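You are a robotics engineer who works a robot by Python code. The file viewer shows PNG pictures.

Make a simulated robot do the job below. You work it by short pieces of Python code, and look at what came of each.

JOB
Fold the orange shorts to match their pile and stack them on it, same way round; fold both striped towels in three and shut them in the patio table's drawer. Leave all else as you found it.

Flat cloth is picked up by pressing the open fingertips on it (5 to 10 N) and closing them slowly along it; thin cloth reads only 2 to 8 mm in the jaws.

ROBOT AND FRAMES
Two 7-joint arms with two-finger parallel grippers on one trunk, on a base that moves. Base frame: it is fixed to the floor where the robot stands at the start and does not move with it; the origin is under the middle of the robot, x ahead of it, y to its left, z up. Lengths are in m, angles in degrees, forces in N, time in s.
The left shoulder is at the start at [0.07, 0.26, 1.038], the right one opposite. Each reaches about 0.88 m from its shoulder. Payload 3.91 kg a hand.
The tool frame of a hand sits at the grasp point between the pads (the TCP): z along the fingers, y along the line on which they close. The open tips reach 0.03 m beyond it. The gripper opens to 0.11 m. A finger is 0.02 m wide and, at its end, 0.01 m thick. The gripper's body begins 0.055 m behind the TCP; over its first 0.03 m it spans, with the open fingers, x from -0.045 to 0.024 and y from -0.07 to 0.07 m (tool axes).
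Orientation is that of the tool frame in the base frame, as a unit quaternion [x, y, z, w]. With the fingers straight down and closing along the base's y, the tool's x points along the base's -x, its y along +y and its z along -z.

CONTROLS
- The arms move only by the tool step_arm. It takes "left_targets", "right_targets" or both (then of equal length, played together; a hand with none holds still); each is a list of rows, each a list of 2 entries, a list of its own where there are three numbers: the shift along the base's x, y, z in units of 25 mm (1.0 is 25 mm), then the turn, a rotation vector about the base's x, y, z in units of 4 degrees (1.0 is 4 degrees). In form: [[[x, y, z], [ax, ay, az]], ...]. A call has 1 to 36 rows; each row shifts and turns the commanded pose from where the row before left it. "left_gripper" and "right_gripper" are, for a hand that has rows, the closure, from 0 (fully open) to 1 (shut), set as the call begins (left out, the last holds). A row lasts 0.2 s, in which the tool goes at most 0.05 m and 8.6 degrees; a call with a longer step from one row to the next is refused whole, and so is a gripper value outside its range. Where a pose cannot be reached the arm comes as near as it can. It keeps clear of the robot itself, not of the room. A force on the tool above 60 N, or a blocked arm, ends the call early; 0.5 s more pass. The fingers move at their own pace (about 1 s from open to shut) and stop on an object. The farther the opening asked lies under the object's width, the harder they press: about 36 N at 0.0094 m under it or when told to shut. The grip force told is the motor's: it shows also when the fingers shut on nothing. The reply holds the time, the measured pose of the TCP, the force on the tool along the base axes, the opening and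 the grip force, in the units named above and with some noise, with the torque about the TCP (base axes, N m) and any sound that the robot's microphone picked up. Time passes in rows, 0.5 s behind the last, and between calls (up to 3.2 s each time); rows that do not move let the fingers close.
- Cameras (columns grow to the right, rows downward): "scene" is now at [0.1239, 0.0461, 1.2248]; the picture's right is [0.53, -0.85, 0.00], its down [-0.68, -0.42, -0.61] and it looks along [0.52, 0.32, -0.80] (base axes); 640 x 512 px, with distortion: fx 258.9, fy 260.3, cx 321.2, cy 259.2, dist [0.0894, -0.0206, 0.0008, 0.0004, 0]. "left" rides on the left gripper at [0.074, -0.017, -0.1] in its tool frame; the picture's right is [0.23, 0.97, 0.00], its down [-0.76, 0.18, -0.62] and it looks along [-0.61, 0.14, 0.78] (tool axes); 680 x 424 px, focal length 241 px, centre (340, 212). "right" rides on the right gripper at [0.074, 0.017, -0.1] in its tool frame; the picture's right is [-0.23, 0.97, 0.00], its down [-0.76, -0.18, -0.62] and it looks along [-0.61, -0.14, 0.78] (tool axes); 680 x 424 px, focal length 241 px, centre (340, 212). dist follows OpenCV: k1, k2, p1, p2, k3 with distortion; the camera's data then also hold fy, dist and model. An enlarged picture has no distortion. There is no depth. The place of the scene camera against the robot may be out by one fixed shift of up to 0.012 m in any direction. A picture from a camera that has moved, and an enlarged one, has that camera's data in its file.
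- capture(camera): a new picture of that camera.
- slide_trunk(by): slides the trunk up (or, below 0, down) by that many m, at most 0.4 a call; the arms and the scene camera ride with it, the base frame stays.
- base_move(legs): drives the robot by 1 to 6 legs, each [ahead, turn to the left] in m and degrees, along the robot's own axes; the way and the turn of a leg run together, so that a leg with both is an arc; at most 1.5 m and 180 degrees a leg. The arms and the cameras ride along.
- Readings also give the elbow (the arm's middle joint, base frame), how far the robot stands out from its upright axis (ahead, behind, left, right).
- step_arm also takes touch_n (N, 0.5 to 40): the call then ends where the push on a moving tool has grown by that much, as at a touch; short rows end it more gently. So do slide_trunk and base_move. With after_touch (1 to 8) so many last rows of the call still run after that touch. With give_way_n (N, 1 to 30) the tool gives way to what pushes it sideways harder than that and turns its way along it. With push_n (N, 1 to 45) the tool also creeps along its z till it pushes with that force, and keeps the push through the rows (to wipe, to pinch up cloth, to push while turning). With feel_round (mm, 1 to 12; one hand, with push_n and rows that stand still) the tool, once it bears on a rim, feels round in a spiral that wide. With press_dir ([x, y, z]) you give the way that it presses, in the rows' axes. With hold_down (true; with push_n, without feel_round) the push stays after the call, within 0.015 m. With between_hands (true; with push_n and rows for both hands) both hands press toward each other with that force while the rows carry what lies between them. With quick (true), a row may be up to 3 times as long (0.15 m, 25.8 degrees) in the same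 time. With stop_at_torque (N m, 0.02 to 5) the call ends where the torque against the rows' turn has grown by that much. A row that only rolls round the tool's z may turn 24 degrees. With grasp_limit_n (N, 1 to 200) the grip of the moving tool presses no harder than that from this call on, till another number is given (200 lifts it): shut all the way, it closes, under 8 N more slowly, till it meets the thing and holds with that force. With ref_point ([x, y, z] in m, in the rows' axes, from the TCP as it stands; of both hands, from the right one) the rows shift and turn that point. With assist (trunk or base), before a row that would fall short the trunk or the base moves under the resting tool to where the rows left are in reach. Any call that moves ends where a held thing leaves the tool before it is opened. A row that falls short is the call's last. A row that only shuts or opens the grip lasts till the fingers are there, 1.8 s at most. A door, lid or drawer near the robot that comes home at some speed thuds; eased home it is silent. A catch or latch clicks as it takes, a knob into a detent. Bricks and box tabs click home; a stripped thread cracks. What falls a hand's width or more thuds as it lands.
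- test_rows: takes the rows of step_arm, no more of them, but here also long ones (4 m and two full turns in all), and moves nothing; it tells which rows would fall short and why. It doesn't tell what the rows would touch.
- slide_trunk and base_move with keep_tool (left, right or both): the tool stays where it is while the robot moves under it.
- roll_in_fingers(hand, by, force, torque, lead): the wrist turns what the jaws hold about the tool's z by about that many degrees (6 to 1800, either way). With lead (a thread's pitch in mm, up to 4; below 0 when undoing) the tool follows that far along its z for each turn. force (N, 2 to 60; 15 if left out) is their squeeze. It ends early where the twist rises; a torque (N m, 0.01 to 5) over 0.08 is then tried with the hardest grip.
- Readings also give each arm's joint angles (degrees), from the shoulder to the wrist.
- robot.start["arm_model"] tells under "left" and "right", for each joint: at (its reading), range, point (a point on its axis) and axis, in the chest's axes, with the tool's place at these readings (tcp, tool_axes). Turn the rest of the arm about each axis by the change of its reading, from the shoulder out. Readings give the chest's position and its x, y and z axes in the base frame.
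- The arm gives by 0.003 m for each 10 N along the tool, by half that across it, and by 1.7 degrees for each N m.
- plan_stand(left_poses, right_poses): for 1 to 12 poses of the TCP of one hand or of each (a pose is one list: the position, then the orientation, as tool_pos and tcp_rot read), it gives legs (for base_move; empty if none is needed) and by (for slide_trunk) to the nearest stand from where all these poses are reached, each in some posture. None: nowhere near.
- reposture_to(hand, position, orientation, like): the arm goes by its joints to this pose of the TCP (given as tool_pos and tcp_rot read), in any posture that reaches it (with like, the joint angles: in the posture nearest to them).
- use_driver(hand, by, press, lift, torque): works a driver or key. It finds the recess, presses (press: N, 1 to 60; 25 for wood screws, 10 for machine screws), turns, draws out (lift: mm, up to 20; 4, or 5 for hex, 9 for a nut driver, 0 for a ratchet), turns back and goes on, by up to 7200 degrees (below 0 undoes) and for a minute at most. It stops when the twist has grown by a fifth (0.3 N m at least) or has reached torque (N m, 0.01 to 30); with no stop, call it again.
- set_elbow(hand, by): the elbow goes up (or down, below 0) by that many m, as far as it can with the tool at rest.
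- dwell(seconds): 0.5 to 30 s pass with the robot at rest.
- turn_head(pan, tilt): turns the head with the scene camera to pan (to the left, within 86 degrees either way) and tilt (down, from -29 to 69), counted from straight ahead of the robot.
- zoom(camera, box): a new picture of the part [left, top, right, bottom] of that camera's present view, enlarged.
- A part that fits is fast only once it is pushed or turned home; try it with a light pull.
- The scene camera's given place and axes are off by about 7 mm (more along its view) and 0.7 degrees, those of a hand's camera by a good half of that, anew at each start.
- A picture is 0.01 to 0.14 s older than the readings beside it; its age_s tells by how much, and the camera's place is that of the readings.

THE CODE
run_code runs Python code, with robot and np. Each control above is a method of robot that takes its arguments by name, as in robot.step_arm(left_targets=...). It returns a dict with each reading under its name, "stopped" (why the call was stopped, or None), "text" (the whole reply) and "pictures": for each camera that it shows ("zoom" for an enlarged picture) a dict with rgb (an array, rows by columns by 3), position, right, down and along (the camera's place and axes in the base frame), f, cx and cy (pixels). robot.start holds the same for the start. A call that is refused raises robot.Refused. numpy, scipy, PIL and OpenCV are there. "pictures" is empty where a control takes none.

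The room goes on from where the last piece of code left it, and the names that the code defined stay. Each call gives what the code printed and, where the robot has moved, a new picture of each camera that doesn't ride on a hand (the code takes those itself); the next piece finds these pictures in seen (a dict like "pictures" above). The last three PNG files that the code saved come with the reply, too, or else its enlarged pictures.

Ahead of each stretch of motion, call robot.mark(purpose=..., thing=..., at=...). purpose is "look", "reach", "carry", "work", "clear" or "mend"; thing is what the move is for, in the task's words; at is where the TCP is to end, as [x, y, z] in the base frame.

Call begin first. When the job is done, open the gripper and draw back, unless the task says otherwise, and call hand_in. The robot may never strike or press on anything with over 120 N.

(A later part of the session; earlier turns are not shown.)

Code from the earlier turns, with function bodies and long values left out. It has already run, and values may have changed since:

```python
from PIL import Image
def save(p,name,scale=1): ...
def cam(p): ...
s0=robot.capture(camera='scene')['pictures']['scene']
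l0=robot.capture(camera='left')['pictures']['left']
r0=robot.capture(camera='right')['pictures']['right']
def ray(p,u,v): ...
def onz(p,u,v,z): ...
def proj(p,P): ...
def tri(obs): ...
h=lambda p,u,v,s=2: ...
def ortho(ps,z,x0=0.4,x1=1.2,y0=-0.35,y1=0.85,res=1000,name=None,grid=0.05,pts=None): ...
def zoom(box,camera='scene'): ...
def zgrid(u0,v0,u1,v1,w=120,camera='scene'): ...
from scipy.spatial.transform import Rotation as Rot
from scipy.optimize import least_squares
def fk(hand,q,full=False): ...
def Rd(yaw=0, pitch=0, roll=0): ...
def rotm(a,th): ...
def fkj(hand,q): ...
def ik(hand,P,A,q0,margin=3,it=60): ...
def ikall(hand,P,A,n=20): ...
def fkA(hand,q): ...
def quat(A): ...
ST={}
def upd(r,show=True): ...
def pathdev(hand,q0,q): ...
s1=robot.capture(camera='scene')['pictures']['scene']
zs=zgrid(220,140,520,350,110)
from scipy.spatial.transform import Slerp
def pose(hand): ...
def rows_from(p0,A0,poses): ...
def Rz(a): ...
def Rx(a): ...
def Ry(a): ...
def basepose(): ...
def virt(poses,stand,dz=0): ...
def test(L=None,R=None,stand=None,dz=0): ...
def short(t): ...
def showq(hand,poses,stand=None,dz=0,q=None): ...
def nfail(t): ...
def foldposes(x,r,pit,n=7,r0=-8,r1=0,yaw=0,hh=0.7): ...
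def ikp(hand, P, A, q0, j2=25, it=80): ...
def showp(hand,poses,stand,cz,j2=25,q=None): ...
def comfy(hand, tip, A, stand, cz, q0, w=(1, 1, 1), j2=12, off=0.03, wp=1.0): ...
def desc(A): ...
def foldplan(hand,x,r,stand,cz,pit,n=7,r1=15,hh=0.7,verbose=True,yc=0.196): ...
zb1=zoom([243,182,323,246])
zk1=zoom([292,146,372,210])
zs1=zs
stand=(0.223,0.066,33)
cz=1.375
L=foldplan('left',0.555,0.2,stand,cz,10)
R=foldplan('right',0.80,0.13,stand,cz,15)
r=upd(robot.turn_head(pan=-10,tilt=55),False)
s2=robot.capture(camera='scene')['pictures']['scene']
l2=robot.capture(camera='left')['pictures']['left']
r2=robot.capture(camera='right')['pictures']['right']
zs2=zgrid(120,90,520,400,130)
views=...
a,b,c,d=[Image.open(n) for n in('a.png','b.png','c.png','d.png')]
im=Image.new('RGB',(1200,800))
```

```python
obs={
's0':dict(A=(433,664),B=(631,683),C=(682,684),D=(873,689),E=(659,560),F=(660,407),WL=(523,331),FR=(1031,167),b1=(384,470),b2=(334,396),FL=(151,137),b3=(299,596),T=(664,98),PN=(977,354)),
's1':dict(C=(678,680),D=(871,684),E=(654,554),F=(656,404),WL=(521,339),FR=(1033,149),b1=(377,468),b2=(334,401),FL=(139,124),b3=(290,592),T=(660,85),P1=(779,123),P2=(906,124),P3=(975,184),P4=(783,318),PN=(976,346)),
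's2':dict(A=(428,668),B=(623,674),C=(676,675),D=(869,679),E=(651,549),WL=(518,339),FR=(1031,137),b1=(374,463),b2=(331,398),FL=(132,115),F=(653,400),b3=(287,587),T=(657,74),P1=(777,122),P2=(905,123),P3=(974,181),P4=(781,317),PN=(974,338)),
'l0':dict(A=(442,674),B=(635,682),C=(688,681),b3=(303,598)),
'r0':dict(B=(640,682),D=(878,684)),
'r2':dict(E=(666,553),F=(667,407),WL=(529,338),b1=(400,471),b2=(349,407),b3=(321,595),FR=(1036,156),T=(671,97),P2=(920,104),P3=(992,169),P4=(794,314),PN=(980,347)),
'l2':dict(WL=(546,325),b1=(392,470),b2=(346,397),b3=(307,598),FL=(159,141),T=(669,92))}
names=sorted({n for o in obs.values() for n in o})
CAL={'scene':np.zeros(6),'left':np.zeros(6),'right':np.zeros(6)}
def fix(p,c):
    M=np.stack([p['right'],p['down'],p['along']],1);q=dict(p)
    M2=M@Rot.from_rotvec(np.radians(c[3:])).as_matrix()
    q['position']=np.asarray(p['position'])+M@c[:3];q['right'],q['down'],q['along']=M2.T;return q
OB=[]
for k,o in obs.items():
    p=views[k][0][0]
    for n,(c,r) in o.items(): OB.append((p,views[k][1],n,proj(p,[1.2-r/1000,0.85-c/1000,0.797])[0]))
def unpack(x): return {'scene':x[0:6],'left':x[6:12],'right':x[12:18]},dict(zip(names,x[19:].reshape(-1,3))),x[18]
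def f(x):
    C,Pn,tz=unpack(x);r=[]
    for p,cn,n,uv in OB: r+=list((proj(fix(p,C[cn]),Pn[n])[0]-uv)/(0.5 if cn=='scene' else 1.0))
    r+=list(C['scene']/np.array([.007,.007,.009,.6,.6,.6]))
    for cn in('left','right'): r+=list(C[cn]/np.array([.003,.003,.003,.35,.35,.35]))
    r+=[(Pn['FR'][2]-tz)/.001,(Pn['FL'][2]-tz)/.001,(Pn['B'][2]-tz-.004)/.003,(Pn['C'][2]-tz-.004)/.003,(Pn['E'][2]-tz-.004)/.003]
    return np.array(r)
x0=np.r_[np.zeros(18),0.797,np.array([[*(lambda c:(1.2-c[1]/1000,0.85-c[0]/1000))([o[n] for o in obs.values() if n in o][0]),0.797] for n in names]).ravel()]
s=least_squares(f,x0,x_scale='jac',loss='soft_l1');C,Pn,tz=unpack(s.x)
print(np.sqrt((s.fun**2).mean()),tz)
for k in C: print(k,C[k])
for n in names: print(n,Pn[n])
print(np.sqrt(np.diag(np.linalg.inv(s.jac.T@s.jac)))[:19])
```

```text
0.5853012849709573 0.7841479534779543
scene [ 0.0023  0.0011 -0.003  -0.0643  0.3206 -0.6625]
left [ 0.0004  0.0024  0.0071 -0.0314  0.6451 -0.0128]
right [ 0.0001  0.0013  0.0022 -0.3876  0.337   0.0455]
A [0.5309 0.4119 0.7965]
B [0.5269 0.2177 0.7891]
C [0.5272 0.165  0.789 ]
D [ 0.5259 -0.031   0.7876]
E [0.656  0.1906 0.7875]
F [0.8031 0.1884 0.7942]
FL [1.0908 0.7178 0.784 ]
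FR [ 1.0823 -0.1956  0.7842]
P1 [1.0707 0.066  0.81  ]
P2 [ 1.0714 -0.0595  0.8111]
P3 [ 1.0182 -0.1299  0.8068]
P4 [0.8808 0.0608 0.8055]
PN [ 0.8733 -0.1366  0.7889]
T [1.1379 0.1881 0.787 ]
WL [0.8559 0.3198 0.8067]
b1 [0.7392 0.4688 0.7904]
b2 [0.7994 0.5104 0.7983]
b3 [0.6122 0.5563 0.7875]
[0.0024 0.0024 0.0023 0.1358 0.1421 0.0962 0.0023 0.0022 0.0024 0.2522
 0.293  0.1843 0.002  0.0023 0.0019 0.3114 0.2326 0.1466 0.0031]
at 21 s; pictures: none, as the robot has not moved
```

```python
CAL.update(C);TZ=0.784
def cap(c='scene'): return fix(robot.capture(camera=c)['pictures'][c],CAL[c])
def zoom(box,camera='scene'): return fix(robot.zoom(camera=camera,box=[int(b) for b in box])['pictures']['zoom'],CAL[camera])
def topview(x0,x1,y0,y1,z=None,res=1500,name='o.png',pts=None,w=110,grid=0.05):
    z=TZ+0.005 if z is None else z
    s=cap();uv=proj(s,[[x,y,z] for x in(x0,x1) for y in(y0,y1)]);u0,v0=np.clip(uv.min(0),0,[630,500]);u1,v1=np.clip(uv.max(0),0,[640,512])
    ps=[s]+zgrid(u0,v0,u1,v1,w);ortho(ps,z,x0,x1,y0,y1,res,name,pts=pts,grid=grid);return ps
topview(0.48,0.92,-0.1,0.5,res=2000,z=0.792)
c,hd=basepose();stand=(c[0],c[1],hd)
for cz in (1.3775,1.36):
    L=foldplan('left',0.56,0.18,stand,cz,10,yc=0.19);R=foldplan('right',0.82,0.10,stand,cz,15,yc=0.19)
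    print(short(test(L,R,stand,cz-c[2])))
```

```text
l [  3.   7. -21.  94. -32. -69.  24.] 0.0 lean x  22 y   0 yaw    0 ytilt   0
   l [  6.   4. -34. 104.   4. -92.  -1.] 0.0 lean x  15 y   6 yaw    1 ytilt   6
   l [ 11.   7. -51. 113.   8. -99.  13.] 0.0 lean x  18 y   6 yaw    0 ytilt   6
   l [ 20.   7. -73. 114.   4. -99.  38.] 0.0 lean x  25 y   5 yaw   -1 ytilt   6
   l [ 25.  -2. -86. 105.   2. -99.  53.] 0.0 lean x  26 y   5 yaw   -1 ytilt   7
   l [ 26.  -6. -95.  95.   1. -86.  61.] 0.0 lean x  29 y  -1 yaw   -5 ytilt   1
   l [ 22.  -7. -98.  83.  10. -71.  54.] 0.0 lean x  30 y  -5 yaw   -8 ytilt  -2
   r [ 40.  -4. -49.  41. -12. -65.  87.] 0.0 lean x  23 y   0 yaw    0 ytilt   0
   r [ 35.   2. -45.  60. -14. -73.  87.] 0.0 lean x  24 y   4 yaw    0 ytilt   4
   r [ 28.   6. -37.  76.  -9. -81.  76.] 0.0 lean x  24 y   5 yaw    0 ytilt   5
   r [ 20.   8. -28.  87.  -5. -84.  64.] 0.0 lean x  23 y   7 yaw   -0 ytilt   7
   r [ 13.   9. -19.  94.  -4. -82.  57.] 0.0 lean x  23 y   8 yaw   -0 ytilt   9
   r [  7.   9. -12.  95.  -8. -76.  56.] 0.0 lean x  24 y  10 yaw   -0 ytilt  12
   r [  5.  10.  -9.  91. -13. -68.  59.] 0.0 lean x  23 y  13 yaw   -0 ytilt  14
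every row is in reach
   l [  5.  -4. -18.  92.   0. -90. -13.] 0.0 lean x   9 y   0 yaw    0 ytilt   0
   l [  7.   4. -36. 106.  11. -97.  -6.] 0.0 lean x  13 y   5 yaw    1 ytilt   5
   l [ 11.   8. -51. 116.   8. -99.  13.] 0.0 lean x  21 y   5 yaw    0 ytilt   6
   l [ 22.   8. -74. 118.   3. -99.  40.] 0.0 lean x  28 y   4 yaw   -1 ytilt   5
   l [ 27.  -1. -88. 109.   1. -99.  55.] 0.0 lean x  29 y   4 yaw   -2 ytilt   6
   l [ 27.  -6. -94.  98.  -0. -88.  62.] 0.0 lean x  30 y  -1 yaw   -5 ytilt   2
   l [ 23.  -7. -98.  87.   8. -75.  56.] 0.0 lean x  30 y  -5 yaw   -7 ytilt  -1
   r [ 39.  -3. -47.  47. -12. -70.  85.] 0.0 lean x  23 y   0 yaw    0 ytilt   0
   r [ 35.   2. -44.  64. -13. -77.  84.] 0.0 lean x  24 y   3 yaw    0 ytilt   4
   r [ 28.   6. -37.  79.  -7. -84.  73.] 0.0 lean x  24 y   5 yaw    0 ytilt   5
   r [ 21.   8. -28.  90.  -3. -87.  62.] 0.0 lean x  23 y   7 yaw   -0 ytilt   7
   r [ 13.   9. -19.  97.  -2. -85.  55.] 0.0 lean x  23 y   8 yaw   -0 ytilt   9
   r [  7.   9. -12.  98.  -6. -79.  54.] 0.0 lean x  24 y  10 yaw   -0 ytilt  11
   r [  5.  10.  -9.  95. -12. -70.  58.] 0.0 lean x  24 y  13 yaw   -0 ytilt  14
every row is in reach
at 21 s; pictures: scene, o.png
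```

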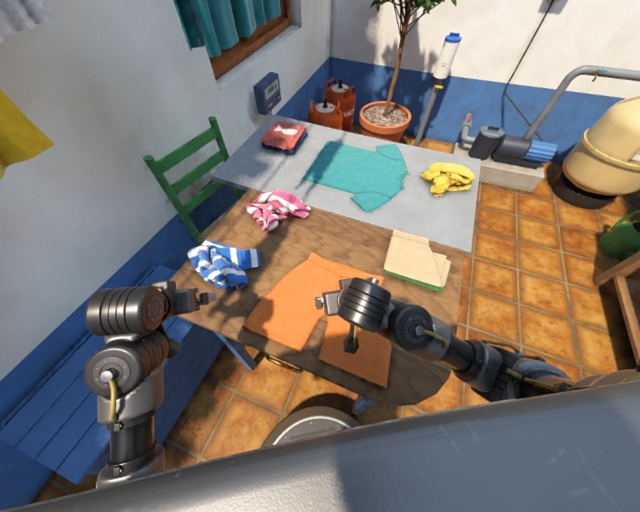

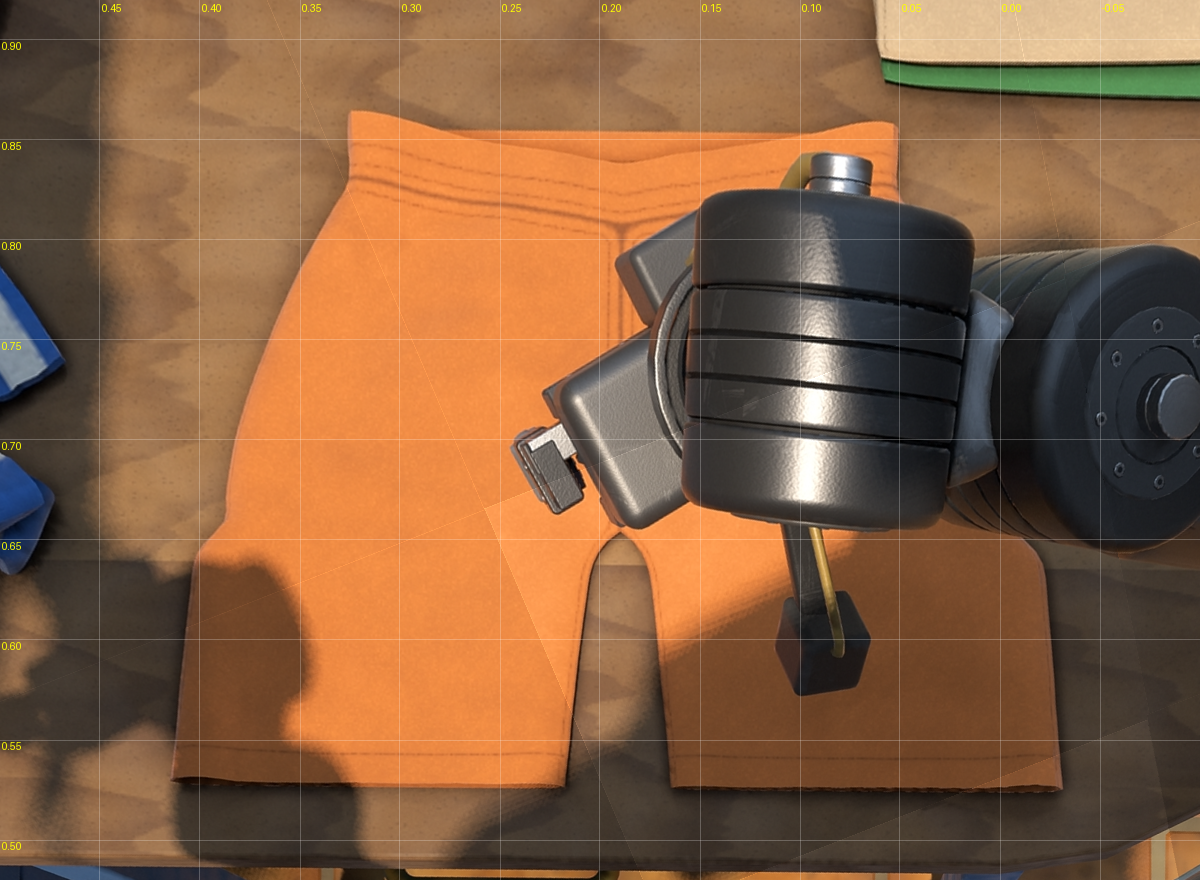

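```python
from scipy.interpolate import PchipInterpolator
def plan_rows(L=None,R=None,v=0.03,w=6.0,ease=True,start=None,nmin=1):
    hands={k:ps for k,ps in(('left',L),('right',R)) if ps is not None}
    seq={k:[(start or {}).get(k) or pose(k)]+[(np.asarray(p,float),A) for p,A in ps] for k,ps in hands.items()}
    n=len(next(iter(seq.values())))
    d=[max(max(np.linalg.norm(s[i+1][0]-s[i][0])/v,np.degrees(Rot.from_matrix(s[i+1][1]@s[i][1].T).magnitude())/w,1e-3) for s in seq.values()) for i in range(n-1)]
    T=np.r_[0,np.cumsum(d)];N=max(nmin,int(np.ceil(T[-1]*(1.2 if ease else 1)-1e-6)))
    u=np.arange(1,N+1)/N
    if ease and N>3: u=0.65*u+0.35*(0.5-0.5*np.cos(np.pi*u))
    t=np.clip(u*T[-1],0,T[-1]);out={}
    for k,s in seq.items():
        P=np.array([a[0] for a in s]);P=PchipInterpolator(T,P)(t) if n>2 else P[0]+np.outer(t/T[-1],P[1]-P[0])
        As=Slerp(T,Rot.from_matrix([a[1] for a in s]))(t).as_matrix()
        out[k+'_targets']=rows_from(*s[0],list(zip(P,As)))
    return out
def go(L=None,R=None,v=0.03,w=6.0,gl=None,gr=None,check=True,ease=True,show=True,nmin=1,dry=False,**kw):
    rows=plan_rows(L,R,v,w,ease,nmin=nmin);N=len(next(iter(rows.values())))
    if check or dry:
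        rr=rows if N<=36 else plan_rows(L,R,v*N/33,w*N/33,ease)
        t=robot.test_rows(**rr)['text']
        if dry: print(N,'rows:',short(t));return t
        if 'every row' not in t: raise RuntimeError(f'{N} rows '+short(t))
    for i in range(0,N,36):
        k={a:b[i:i+36] for a,b in rows.items()}
        if gl is not None and L is not None:k['left_gripper']=gl
        if gr is not None and R is not None:k['right_gripper']=gr
        r=upd(robot.step_arm(**k,**kw),show and (i+36>=N))
        if r['stopped']:
            if show and i+36<N: upd(r)
            break
    return r
def T_(tip,A): return (np.asarray(tip,float)-0.03*A[:,2],A)
def tip(hand): p,A=pose(hand);return p+0.03*A[:,2]
def clo(w): return float(np.clip(1-w/0.11,0,1))
def hands(n1='l.png',n2='r.png',box=None,sc=1.5):
    out=[]
    for c,n in(('left',n1),('right',n2)):
        if n is None: out.append(None);continue
        p=cap(c) if box is None else zoom(box,c);out.append(p)
        Image.fromarray(np.asarray(p['rgb']).astype(np.uint8)[::-1,::-1]).resize((int(p['rgb'].shape[1]*sc),int(p['rgb'].shape[0]*sc)),Image.LANCZOS).save(n)
    return out
AL=Rd(0,20);AR=Rd(0,24)
robot.mark(purpose='reach',thing='orange shorts',at=[0.555,0.395,0.85])
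go(L=[T_([0.565,0.395,TZ+0.04],AL)],R=[T_([0.825,0.314,TZ+0.04],AR)],gl=clo(0.05),gr=clo(0.05))
l,r=hands()
ortho([l],0.792,0.5,0.7,0.3,0.5,3000,'a.png',grid=0.01*2);ortho([r],0.795,0.72,0.92,0.22,0.42,3000,'b.png',grid=0.02)
im=Image.new('RGB',(1200,600));im.paste(Image.open('a.png'),(0,0));im.paste(Image.open('b.png'),(600,0));im.save('o.png')
for n in('l.png','r.png'): Image.open(n).save('x'+n)
Image.open('o.png').save('o2.png')
```

```text
t=23.5 stop=None
 L [0.5546, 0.3949, 0.8524] F=[-0.2, 0.3, 0.7] op=0.0504 gf=0.0 q=[0, -8, -5, 100, -11, -82, -16]
 R [0.8123, 0.314, 0.8514] F=[-0.1, 0.2, -0.2] op=0.0504 gf=0.2 q=[40, -8, -43, 44, 5, -71, 67]
  left joints allow a turn about the tool's z of: [310.0, -30.0] | right joints allow a turn about the tool's z of: [60.0, -360.0]
at 24 s; pictures: scene, xl.png, xr.png, o2.png
```

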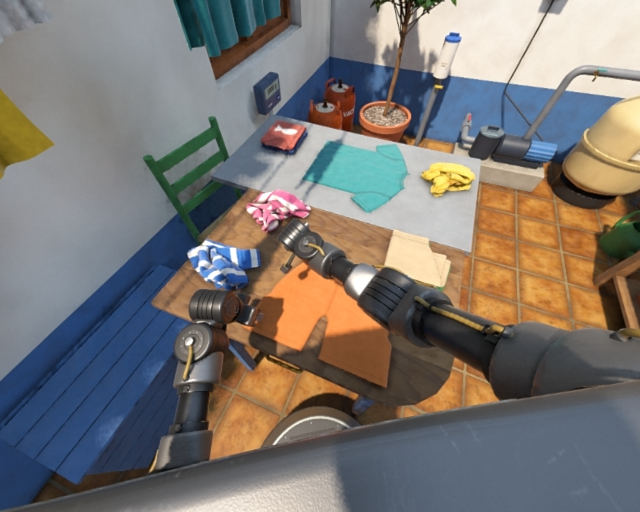

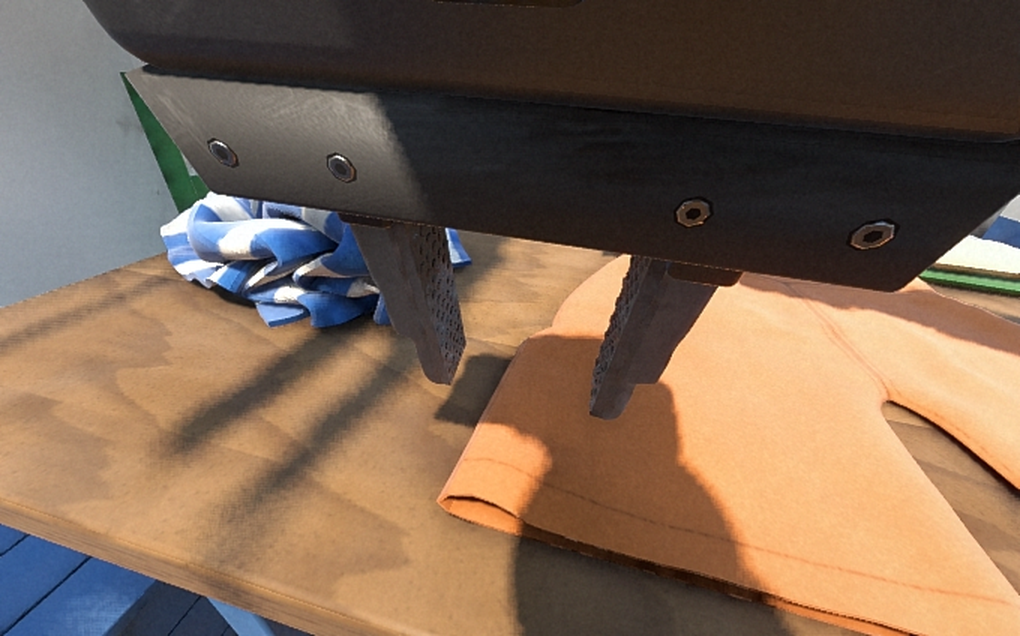

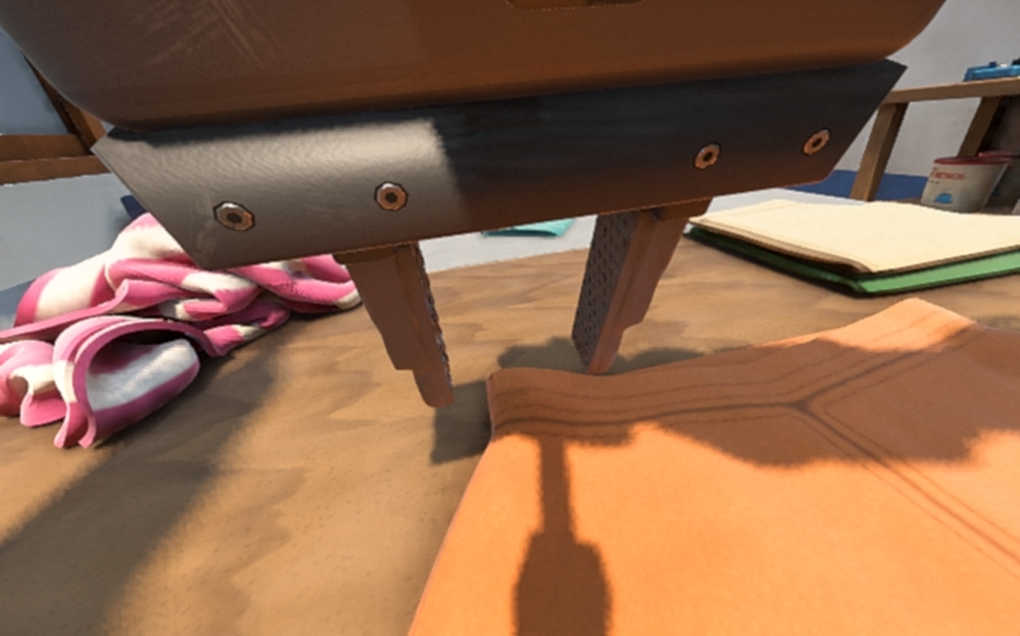

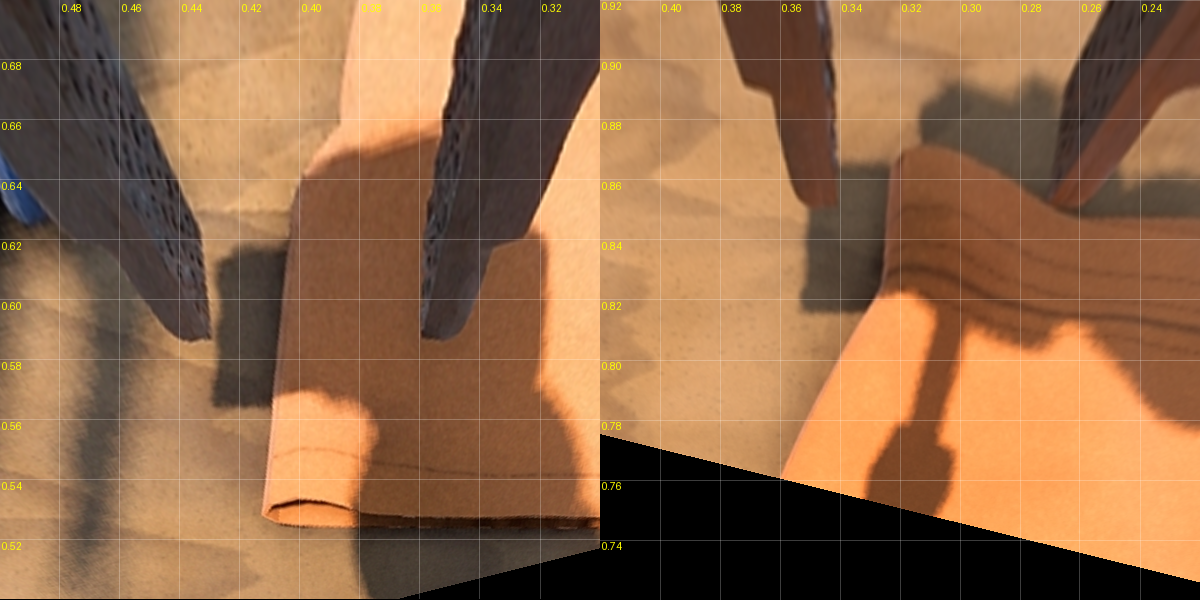

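```python
robot.mark(purpose='reach',thing='orange shorts',at=[0.555,0.395,0.815])
go(L=[T_([0.565,0.395,TZ+0.010],AL)],R=[T_([0.829,0.316,TZ+0.010],AR)],v=0.012,touch_n=5)
Z=[[[0,0,0],[0,0,0]]]
r=upd(robot.step_arm(left_targets=Z*6,right_targets=Z*6,push_n=7,press_dir=[0,0,-1]))
print(tip('left'),tip('right'),ST['left_ft_torque'],ST['right_ft_torque'])
l,r=hands(box=[220,60,460,210])
```

```text
t=25.2 stop=None
 L [0.5546, 0.3951, 0.8215] F=[-0.5, 0.1, 0.7] op=0.0504 gf=0.1 q=[0, -6, -6, 94, -10, -77, -16]
 R [0.8162, 0.3166, 0.8218] F=[0.1, 0.0, -0.1] op=0.0504 gf=0.1 q=[43, -12, -43, 29, 4, -62, 68]
  left joints allow a turn about the tool's z of: [300.0, -20.0] | right joints allow a turn about the tool's z of: [40.0, -290.0]
t=26.8 stop=None
 L [0.5538, 0.3944, 0.8138] F=[-0.6, 0.4, 5.6] op=0.0504 gf=0.1 q=[0, -6, -6, 93, -10, -75, -16]
 R [0.8172, 0.3159, 0.8128] F=[0.4, -1.0, 6.2] op=0.0506 gf=1.0 q=[45, -14, -43, 20, 4, -56, 69]
  left joints allow a turn about the tool's z of: [300.0, -20.0] | right joints allow a turn about the tool's z of: [30.0, -270.0]
[0.5642 0.3943 0.7857] [0.8295 0.3157 0.7854] [-0.17, -0.02, -0.01] [-0.22, 0.02, -0.01]
at 27 s; pictures: scene, l.png, r.png
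```

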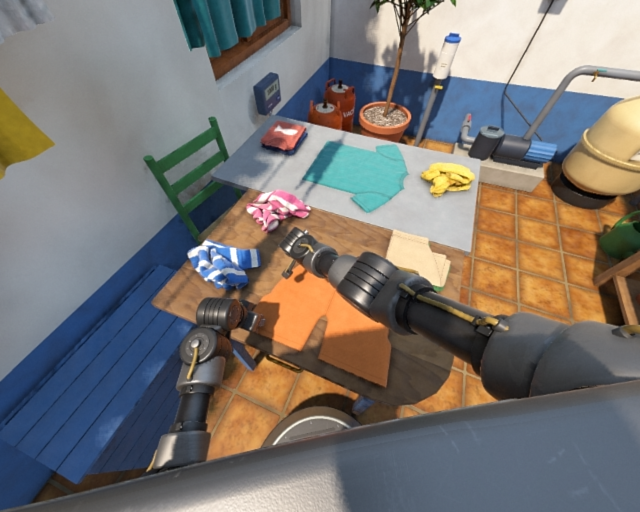

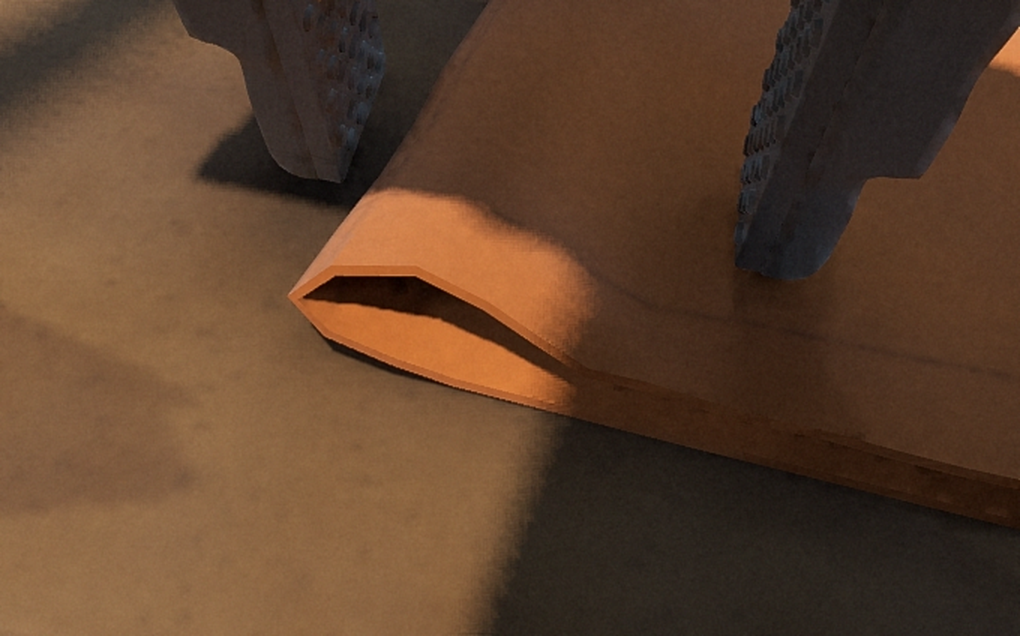

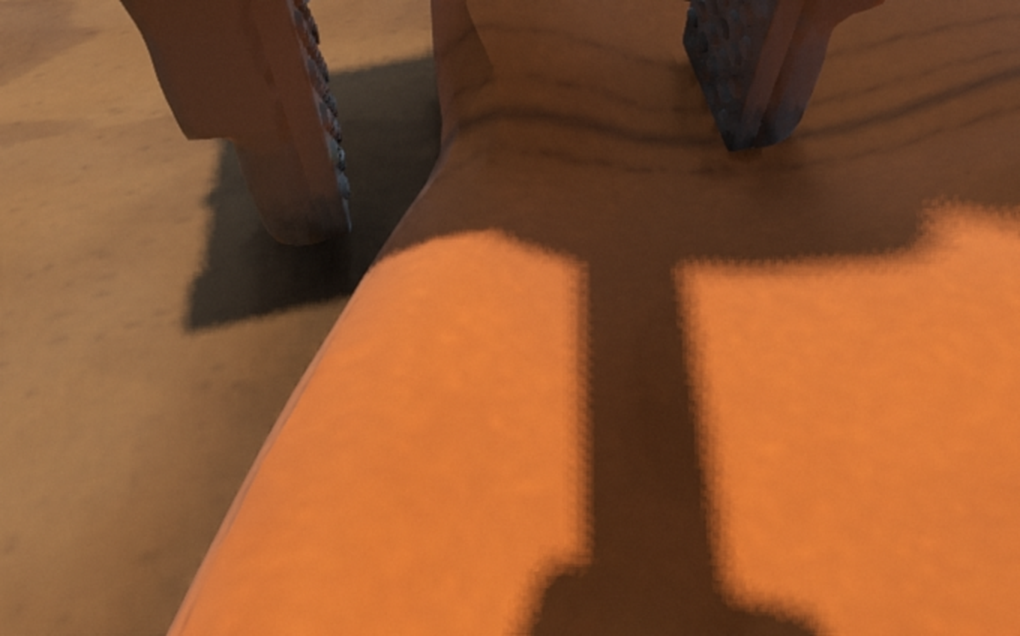

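```python
robot.mark(purpose='work',thing='orange shorts',at=[0.554,0.38,0.814])
rows=[[[0,0,0],[0,0,0]]]+[[[0,-0.003/0.025,0],[0,0,0]]]*4+Z*2
r=upd(robot.step_arm(left_targets=rows,right_targets=rows,left_gripper=1,right_gripper=1,grasp_limit_n=30,push_n=6,press_dir=[0,0,-1]))
print(tip('left'),tip('right'))
l,r=hands(box=[200,70,480,245])
```

```text
t=29.8 stop=None
 L [0.5546, 0.3832, 0.8138] F=[1.2, 1.0, 6.3] op=0.0025 gf=35.7 q=[0, -6, -8, 93, -9, -75, -14]
 R [0.8158, 0.3065, 0.8135] F=[-1.2, 2.2, 5.5] op=0.004 gf=32.5 q=[41, -10, -43, 31, 5, -61, 67]
  left joints allow a turn about the tool's z of: [300.0, -20.0] | right joints allow a turn about the tool's z of: [40.0, -290.0]
[0.5651 0.3832 0.7857] [0.8281 0.3066 0.7861]
at 30 s; pictures: scene, l.png, r.png
```

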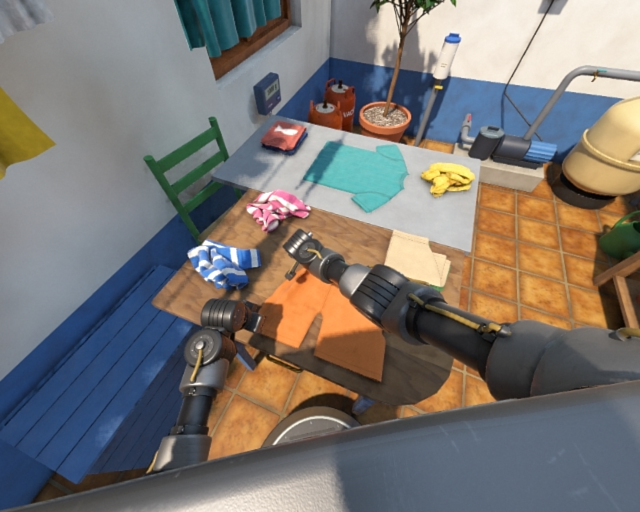

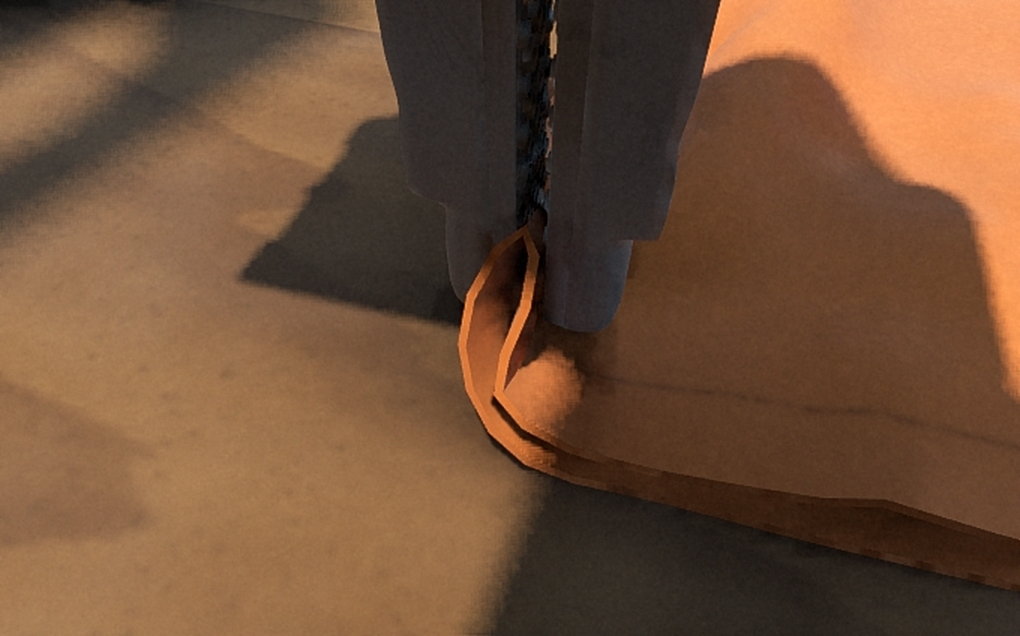

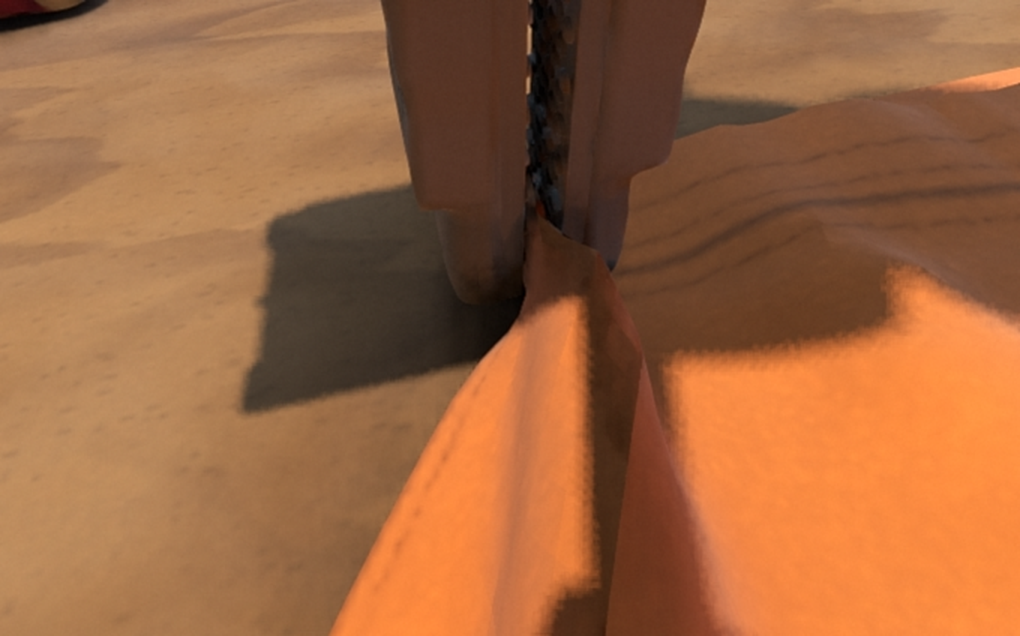

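```python
topview(0.48,0.92,-0.1,0.5,res=2000,z=0.790)
l,r=hands()
Image.open('o.png').save('o2.png')
```

```text
at 30 s; pictures: l.png, r.png, o2.png
```

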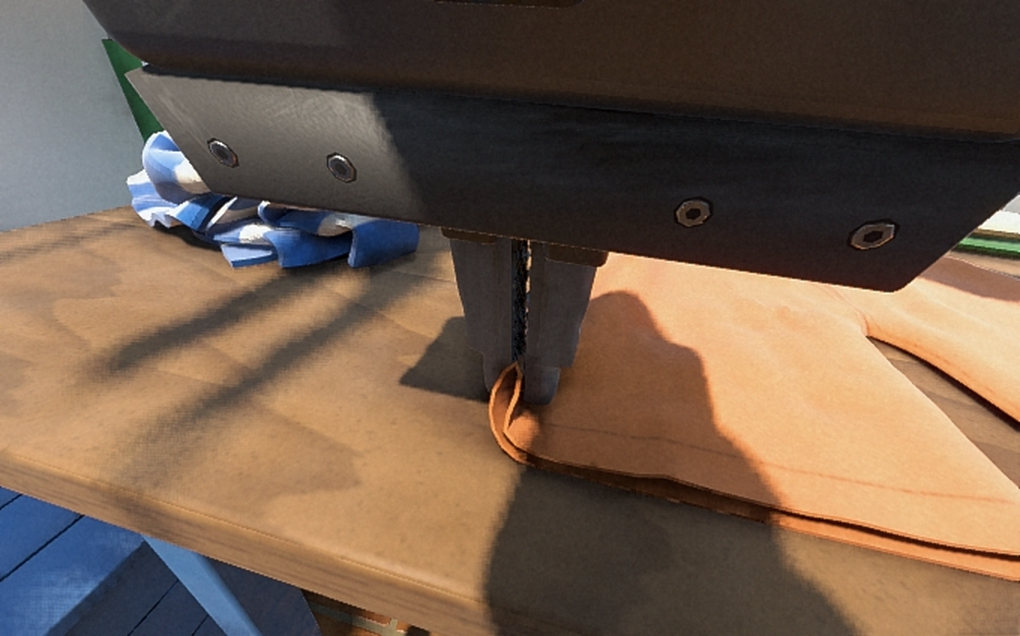

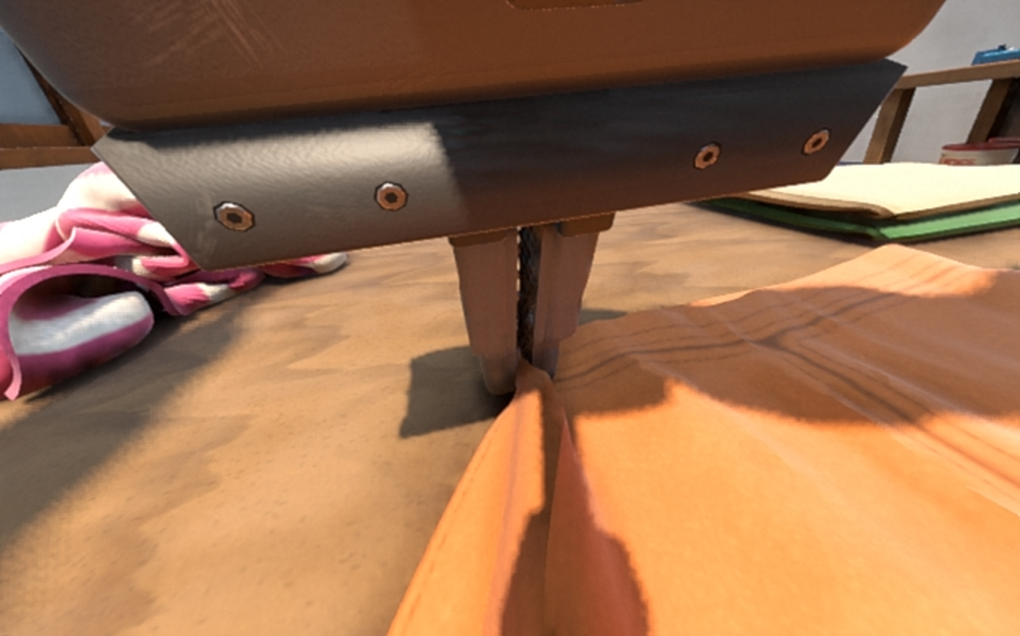

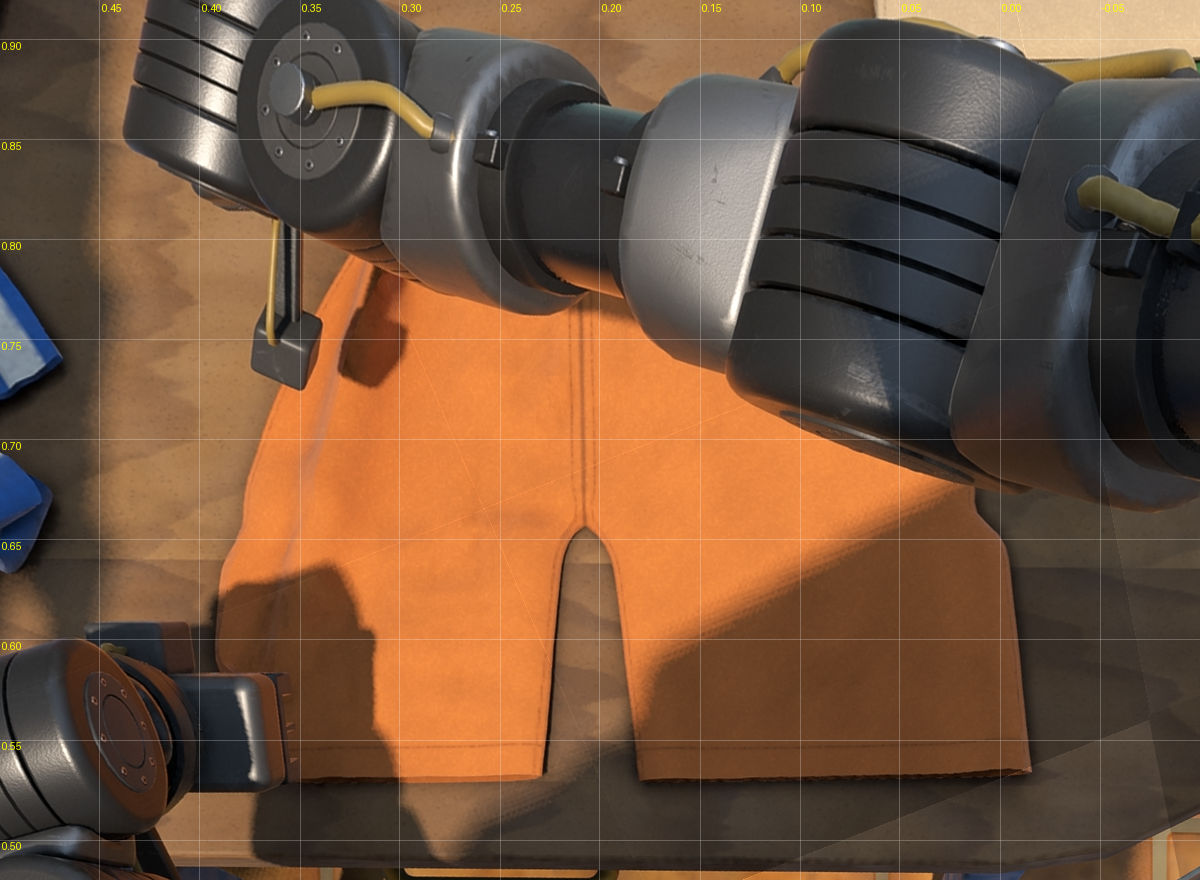

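```python
def arcplan(hand,p1,hh,lean1,n=8,wts=(0.7,0.5,1.5),verbose=True):
    c,hd=basepose();stand=(c[0],c[1],hd);q=np.array(ST[hand+'_joint angles'],float);p0=tip(hand);A0=pose(hand)[1];p1=np.array(p1);out=[]
    sl=Slerp([0,1],Rot.from_matrix([A0,lean1]))
    for s in np.linspace(0,1,n+1)[1:]:
        th=np.pi*s;t=p0+(p1-p0)*(1-np.cos(th))/2+[0,0,hh*np.sin(th)]
        q,p,A,e=comfy(hand,t,sl(s).as_matrix(),stand,c[2],q,w=wts)
        if verbose: print('  ',hand[0],t.round(3),q.round(0),round(e,3),desc(A))
        out.append((p,A))
    return out
L=arcplan('left',[0.571,0.040,TZ+0.026],0.125,Rd(0,22,12));R=arcplan('right',[0.833,0.121,TZ+0.026],0.07,Rd(0,24,20))
go(L,R,v=0.022,dry=True)
```

```text
l [0.565 0.37  0.834] [  2.   6. -26. 103.  -9. -80.   6.] 0.0 lean x  22 y   6 yaw    2 ytilt   5
   l [0.566 0.333 0.878] [  5.   7. -37. 111.   3. -88.   4.] 0.0 lean x  22 y   5 yaw    1 ytilt   5
   l [0.567 0.277 0.909] [ 11.   8. -51. 114.   6. -95.  16.] 0.0 lean x  23 y   5 yaw    0 ytilt   5
   l [0.568 0.212 0.923] [ 19.   7. -67. 114.   6. -99.  31.] 0.0 lean x  24 y   5 yaw    0 ytilt   6
   l [0.569 0.146 0.918] [ 24.   2. -80. 109.   4. -99.  45.] 0.0 lean x  26 y   5 yaw   -1 ytilt   6
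   l [0.57  0.09  0.895] [ 25.  -4. -87. 101.   1. -97.  53.] 0.0 lean x  26 y   6 yaw   -1 ytilt   7
   l [0.571 0.053 0.857] [ 26.  -5. -93.  94.   1. -85.  60.] 0.0 lean x  29 y   1 yaw   -4 ytilt   3
   l [0.571 0.04  0.81 ] [ 24.  -6. -96.  85.   5. -75.  57.] 0.0 lean x  29 y  -1 yaw   -5 ytilt   1
   r [0.828 0.3   0.814] [ 40.   0. -52.  51. -14. -67.  92.] 0.0 lean x  27 y   5 yaw    1 ytilt   5
   r [0.829 0.279 0.839] [ 36.   4. -47.  64. -13. -73.  88.] 0.0 lean x  27 y   6 yaw    1 ytilt   6
   r [0.83  0.249 0.858] [ 30.   7. -41.  75.  -9. -77.  79.] 0.0 lean x  27 y   7 yaw    0 ytilt   8
   r [0.831 0.214 0.868] [ 24.   9. -33.  84.  -6. -79.  71.] 0.0 lean x  26 y   9 yaw    0 ytilt  10
   r [0.831 0.178 0.867] [ 17.  10. -26.  90.  -5. -78.  65.] 0.0 lean x  26 y  11 yaw   -0 ytilt  12
   r [0.832 0.148 0.856] [ 12.  10. -19.  93.  -7. -74.  62.] 0.0 lean x  26 y  13 yaw   -0 ytilt  15
   r [0.833 0.128 0.836] [  9.  11. -15.  92. -10. -68.  62.] 0.0 lean x  26 y  15 yaw   -0 ytilt  17
   r [0.833 0.121 0.81 ] [  7.  11. -13.  89. -12. -61.  63.] 0.0 lean x  26 y  17 yaw   -0 ytilt  20
26 rows: every row is in reach
at 30 s; pictures: scene
```

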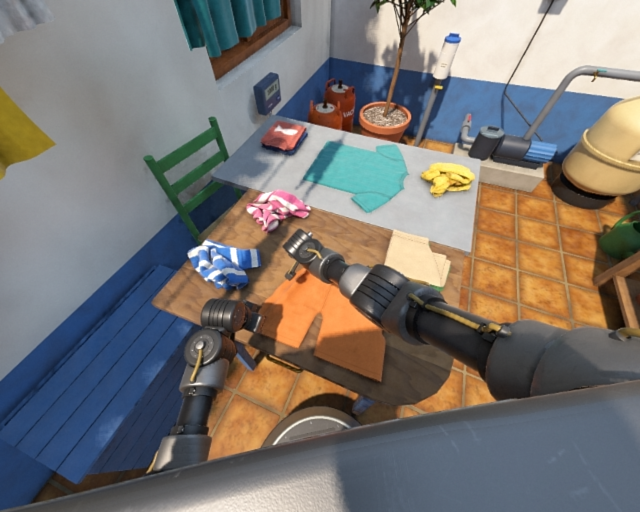

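```python
robot.mark(purpose='work',thing='orange shorts',at=L[-1][0].tolist())
go(L,R,v=0.022)
print(tip('left'),tip('right'))
l,r=hands()
topview(0.48,0.92,-0.1,0.5,res=2000,z=0.795);
```

```text
t=35.4 stop=None
 L [0.5569, 0.0401, 0.8333] F=[0.5, 0.5, 1.1] op=0.0025 gf=35.9 q=[24, -6, -96, 84, 6, -75, 56]
 R [0.8207, 0.1085, 0.8326] F=[-0.7, -0.2, -0.2] op=0.004 gf=32.6 q=[6, 7, -8, 88, -10, -62, 56]
  left joints allow a turn about the tool's z of: [130.0, -10.0] | right joints allow a turn about the tool's z of: [60.0, -350.0]
[0.5712 0.0396 0.8069] [0.8337 0.1174 0.8071]
at 35 s; pictures: scene, l.png, r.png, o.png
```

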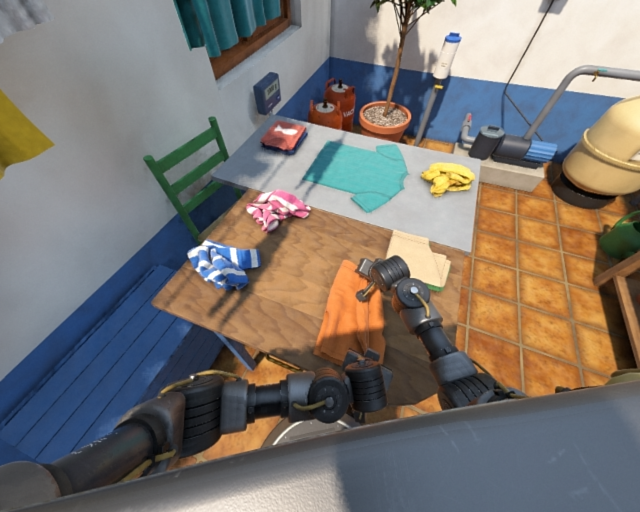

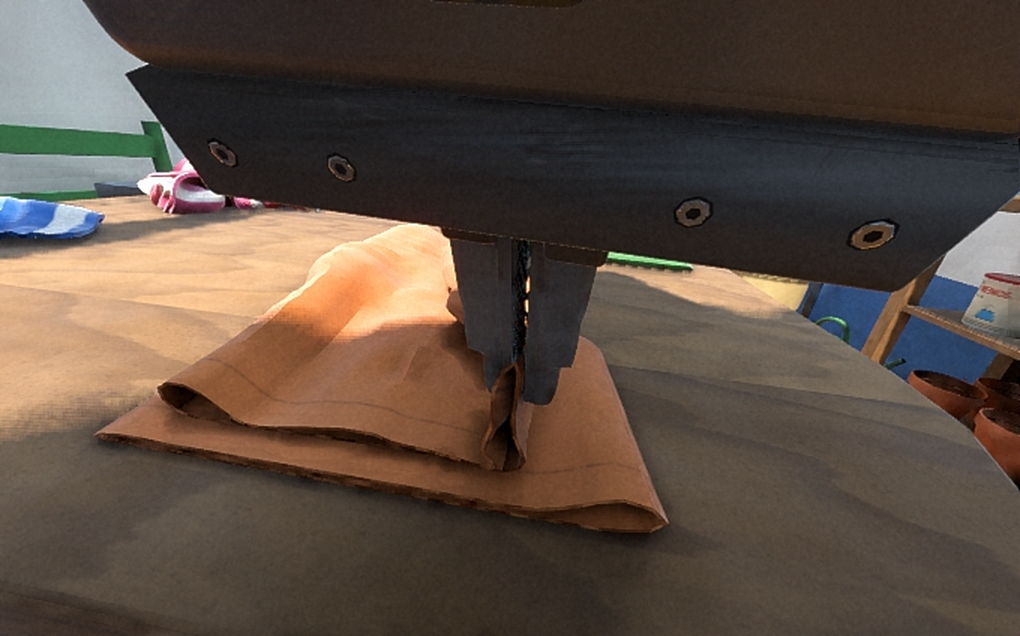

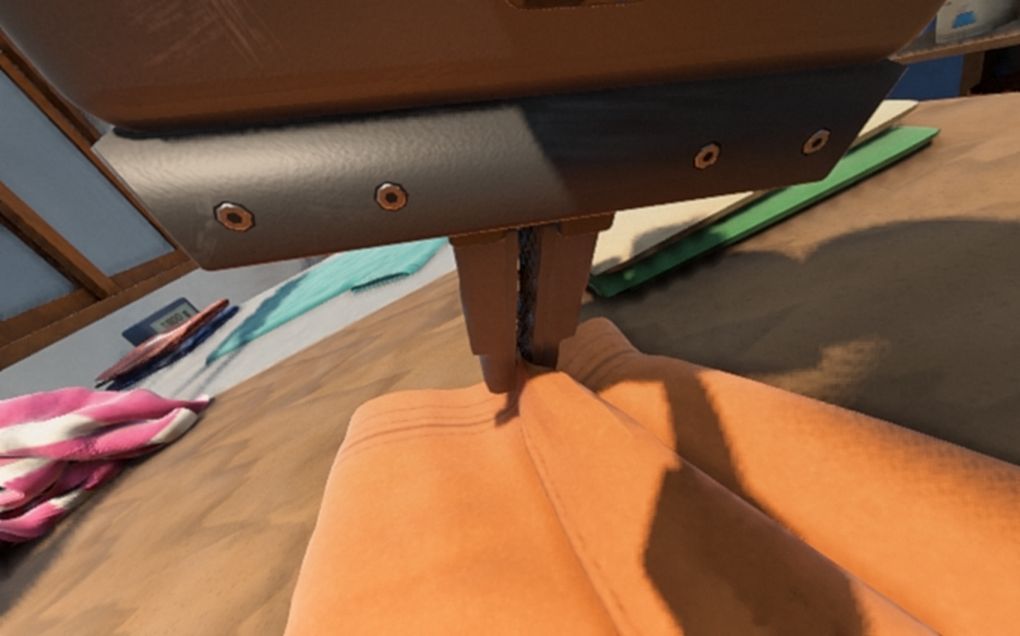

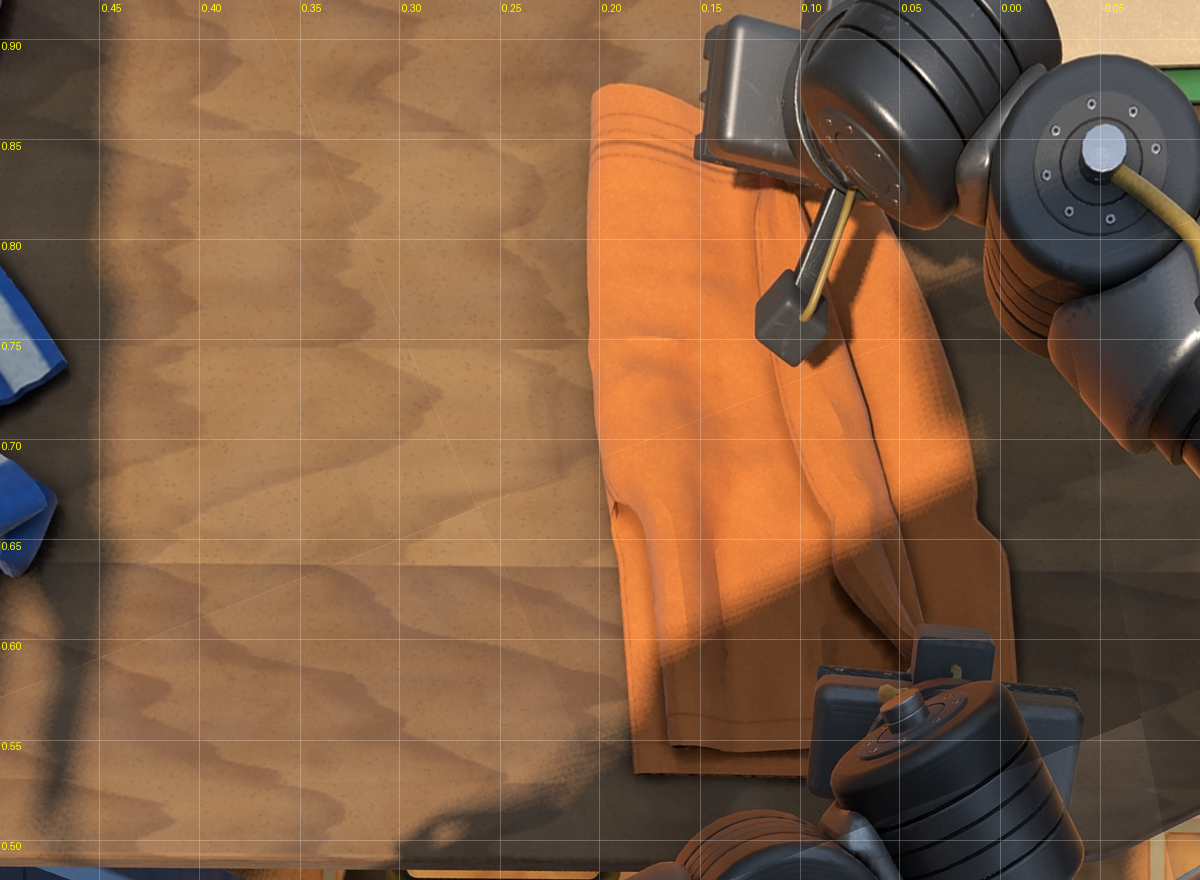

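```python
l,r=hands(box=[220,40,620,290],n2=None)
z=zoom([310,250,420,380]);save(z,'z1.png',2)
```

```text
at 35 s; pictures: l.png, z1.png
```

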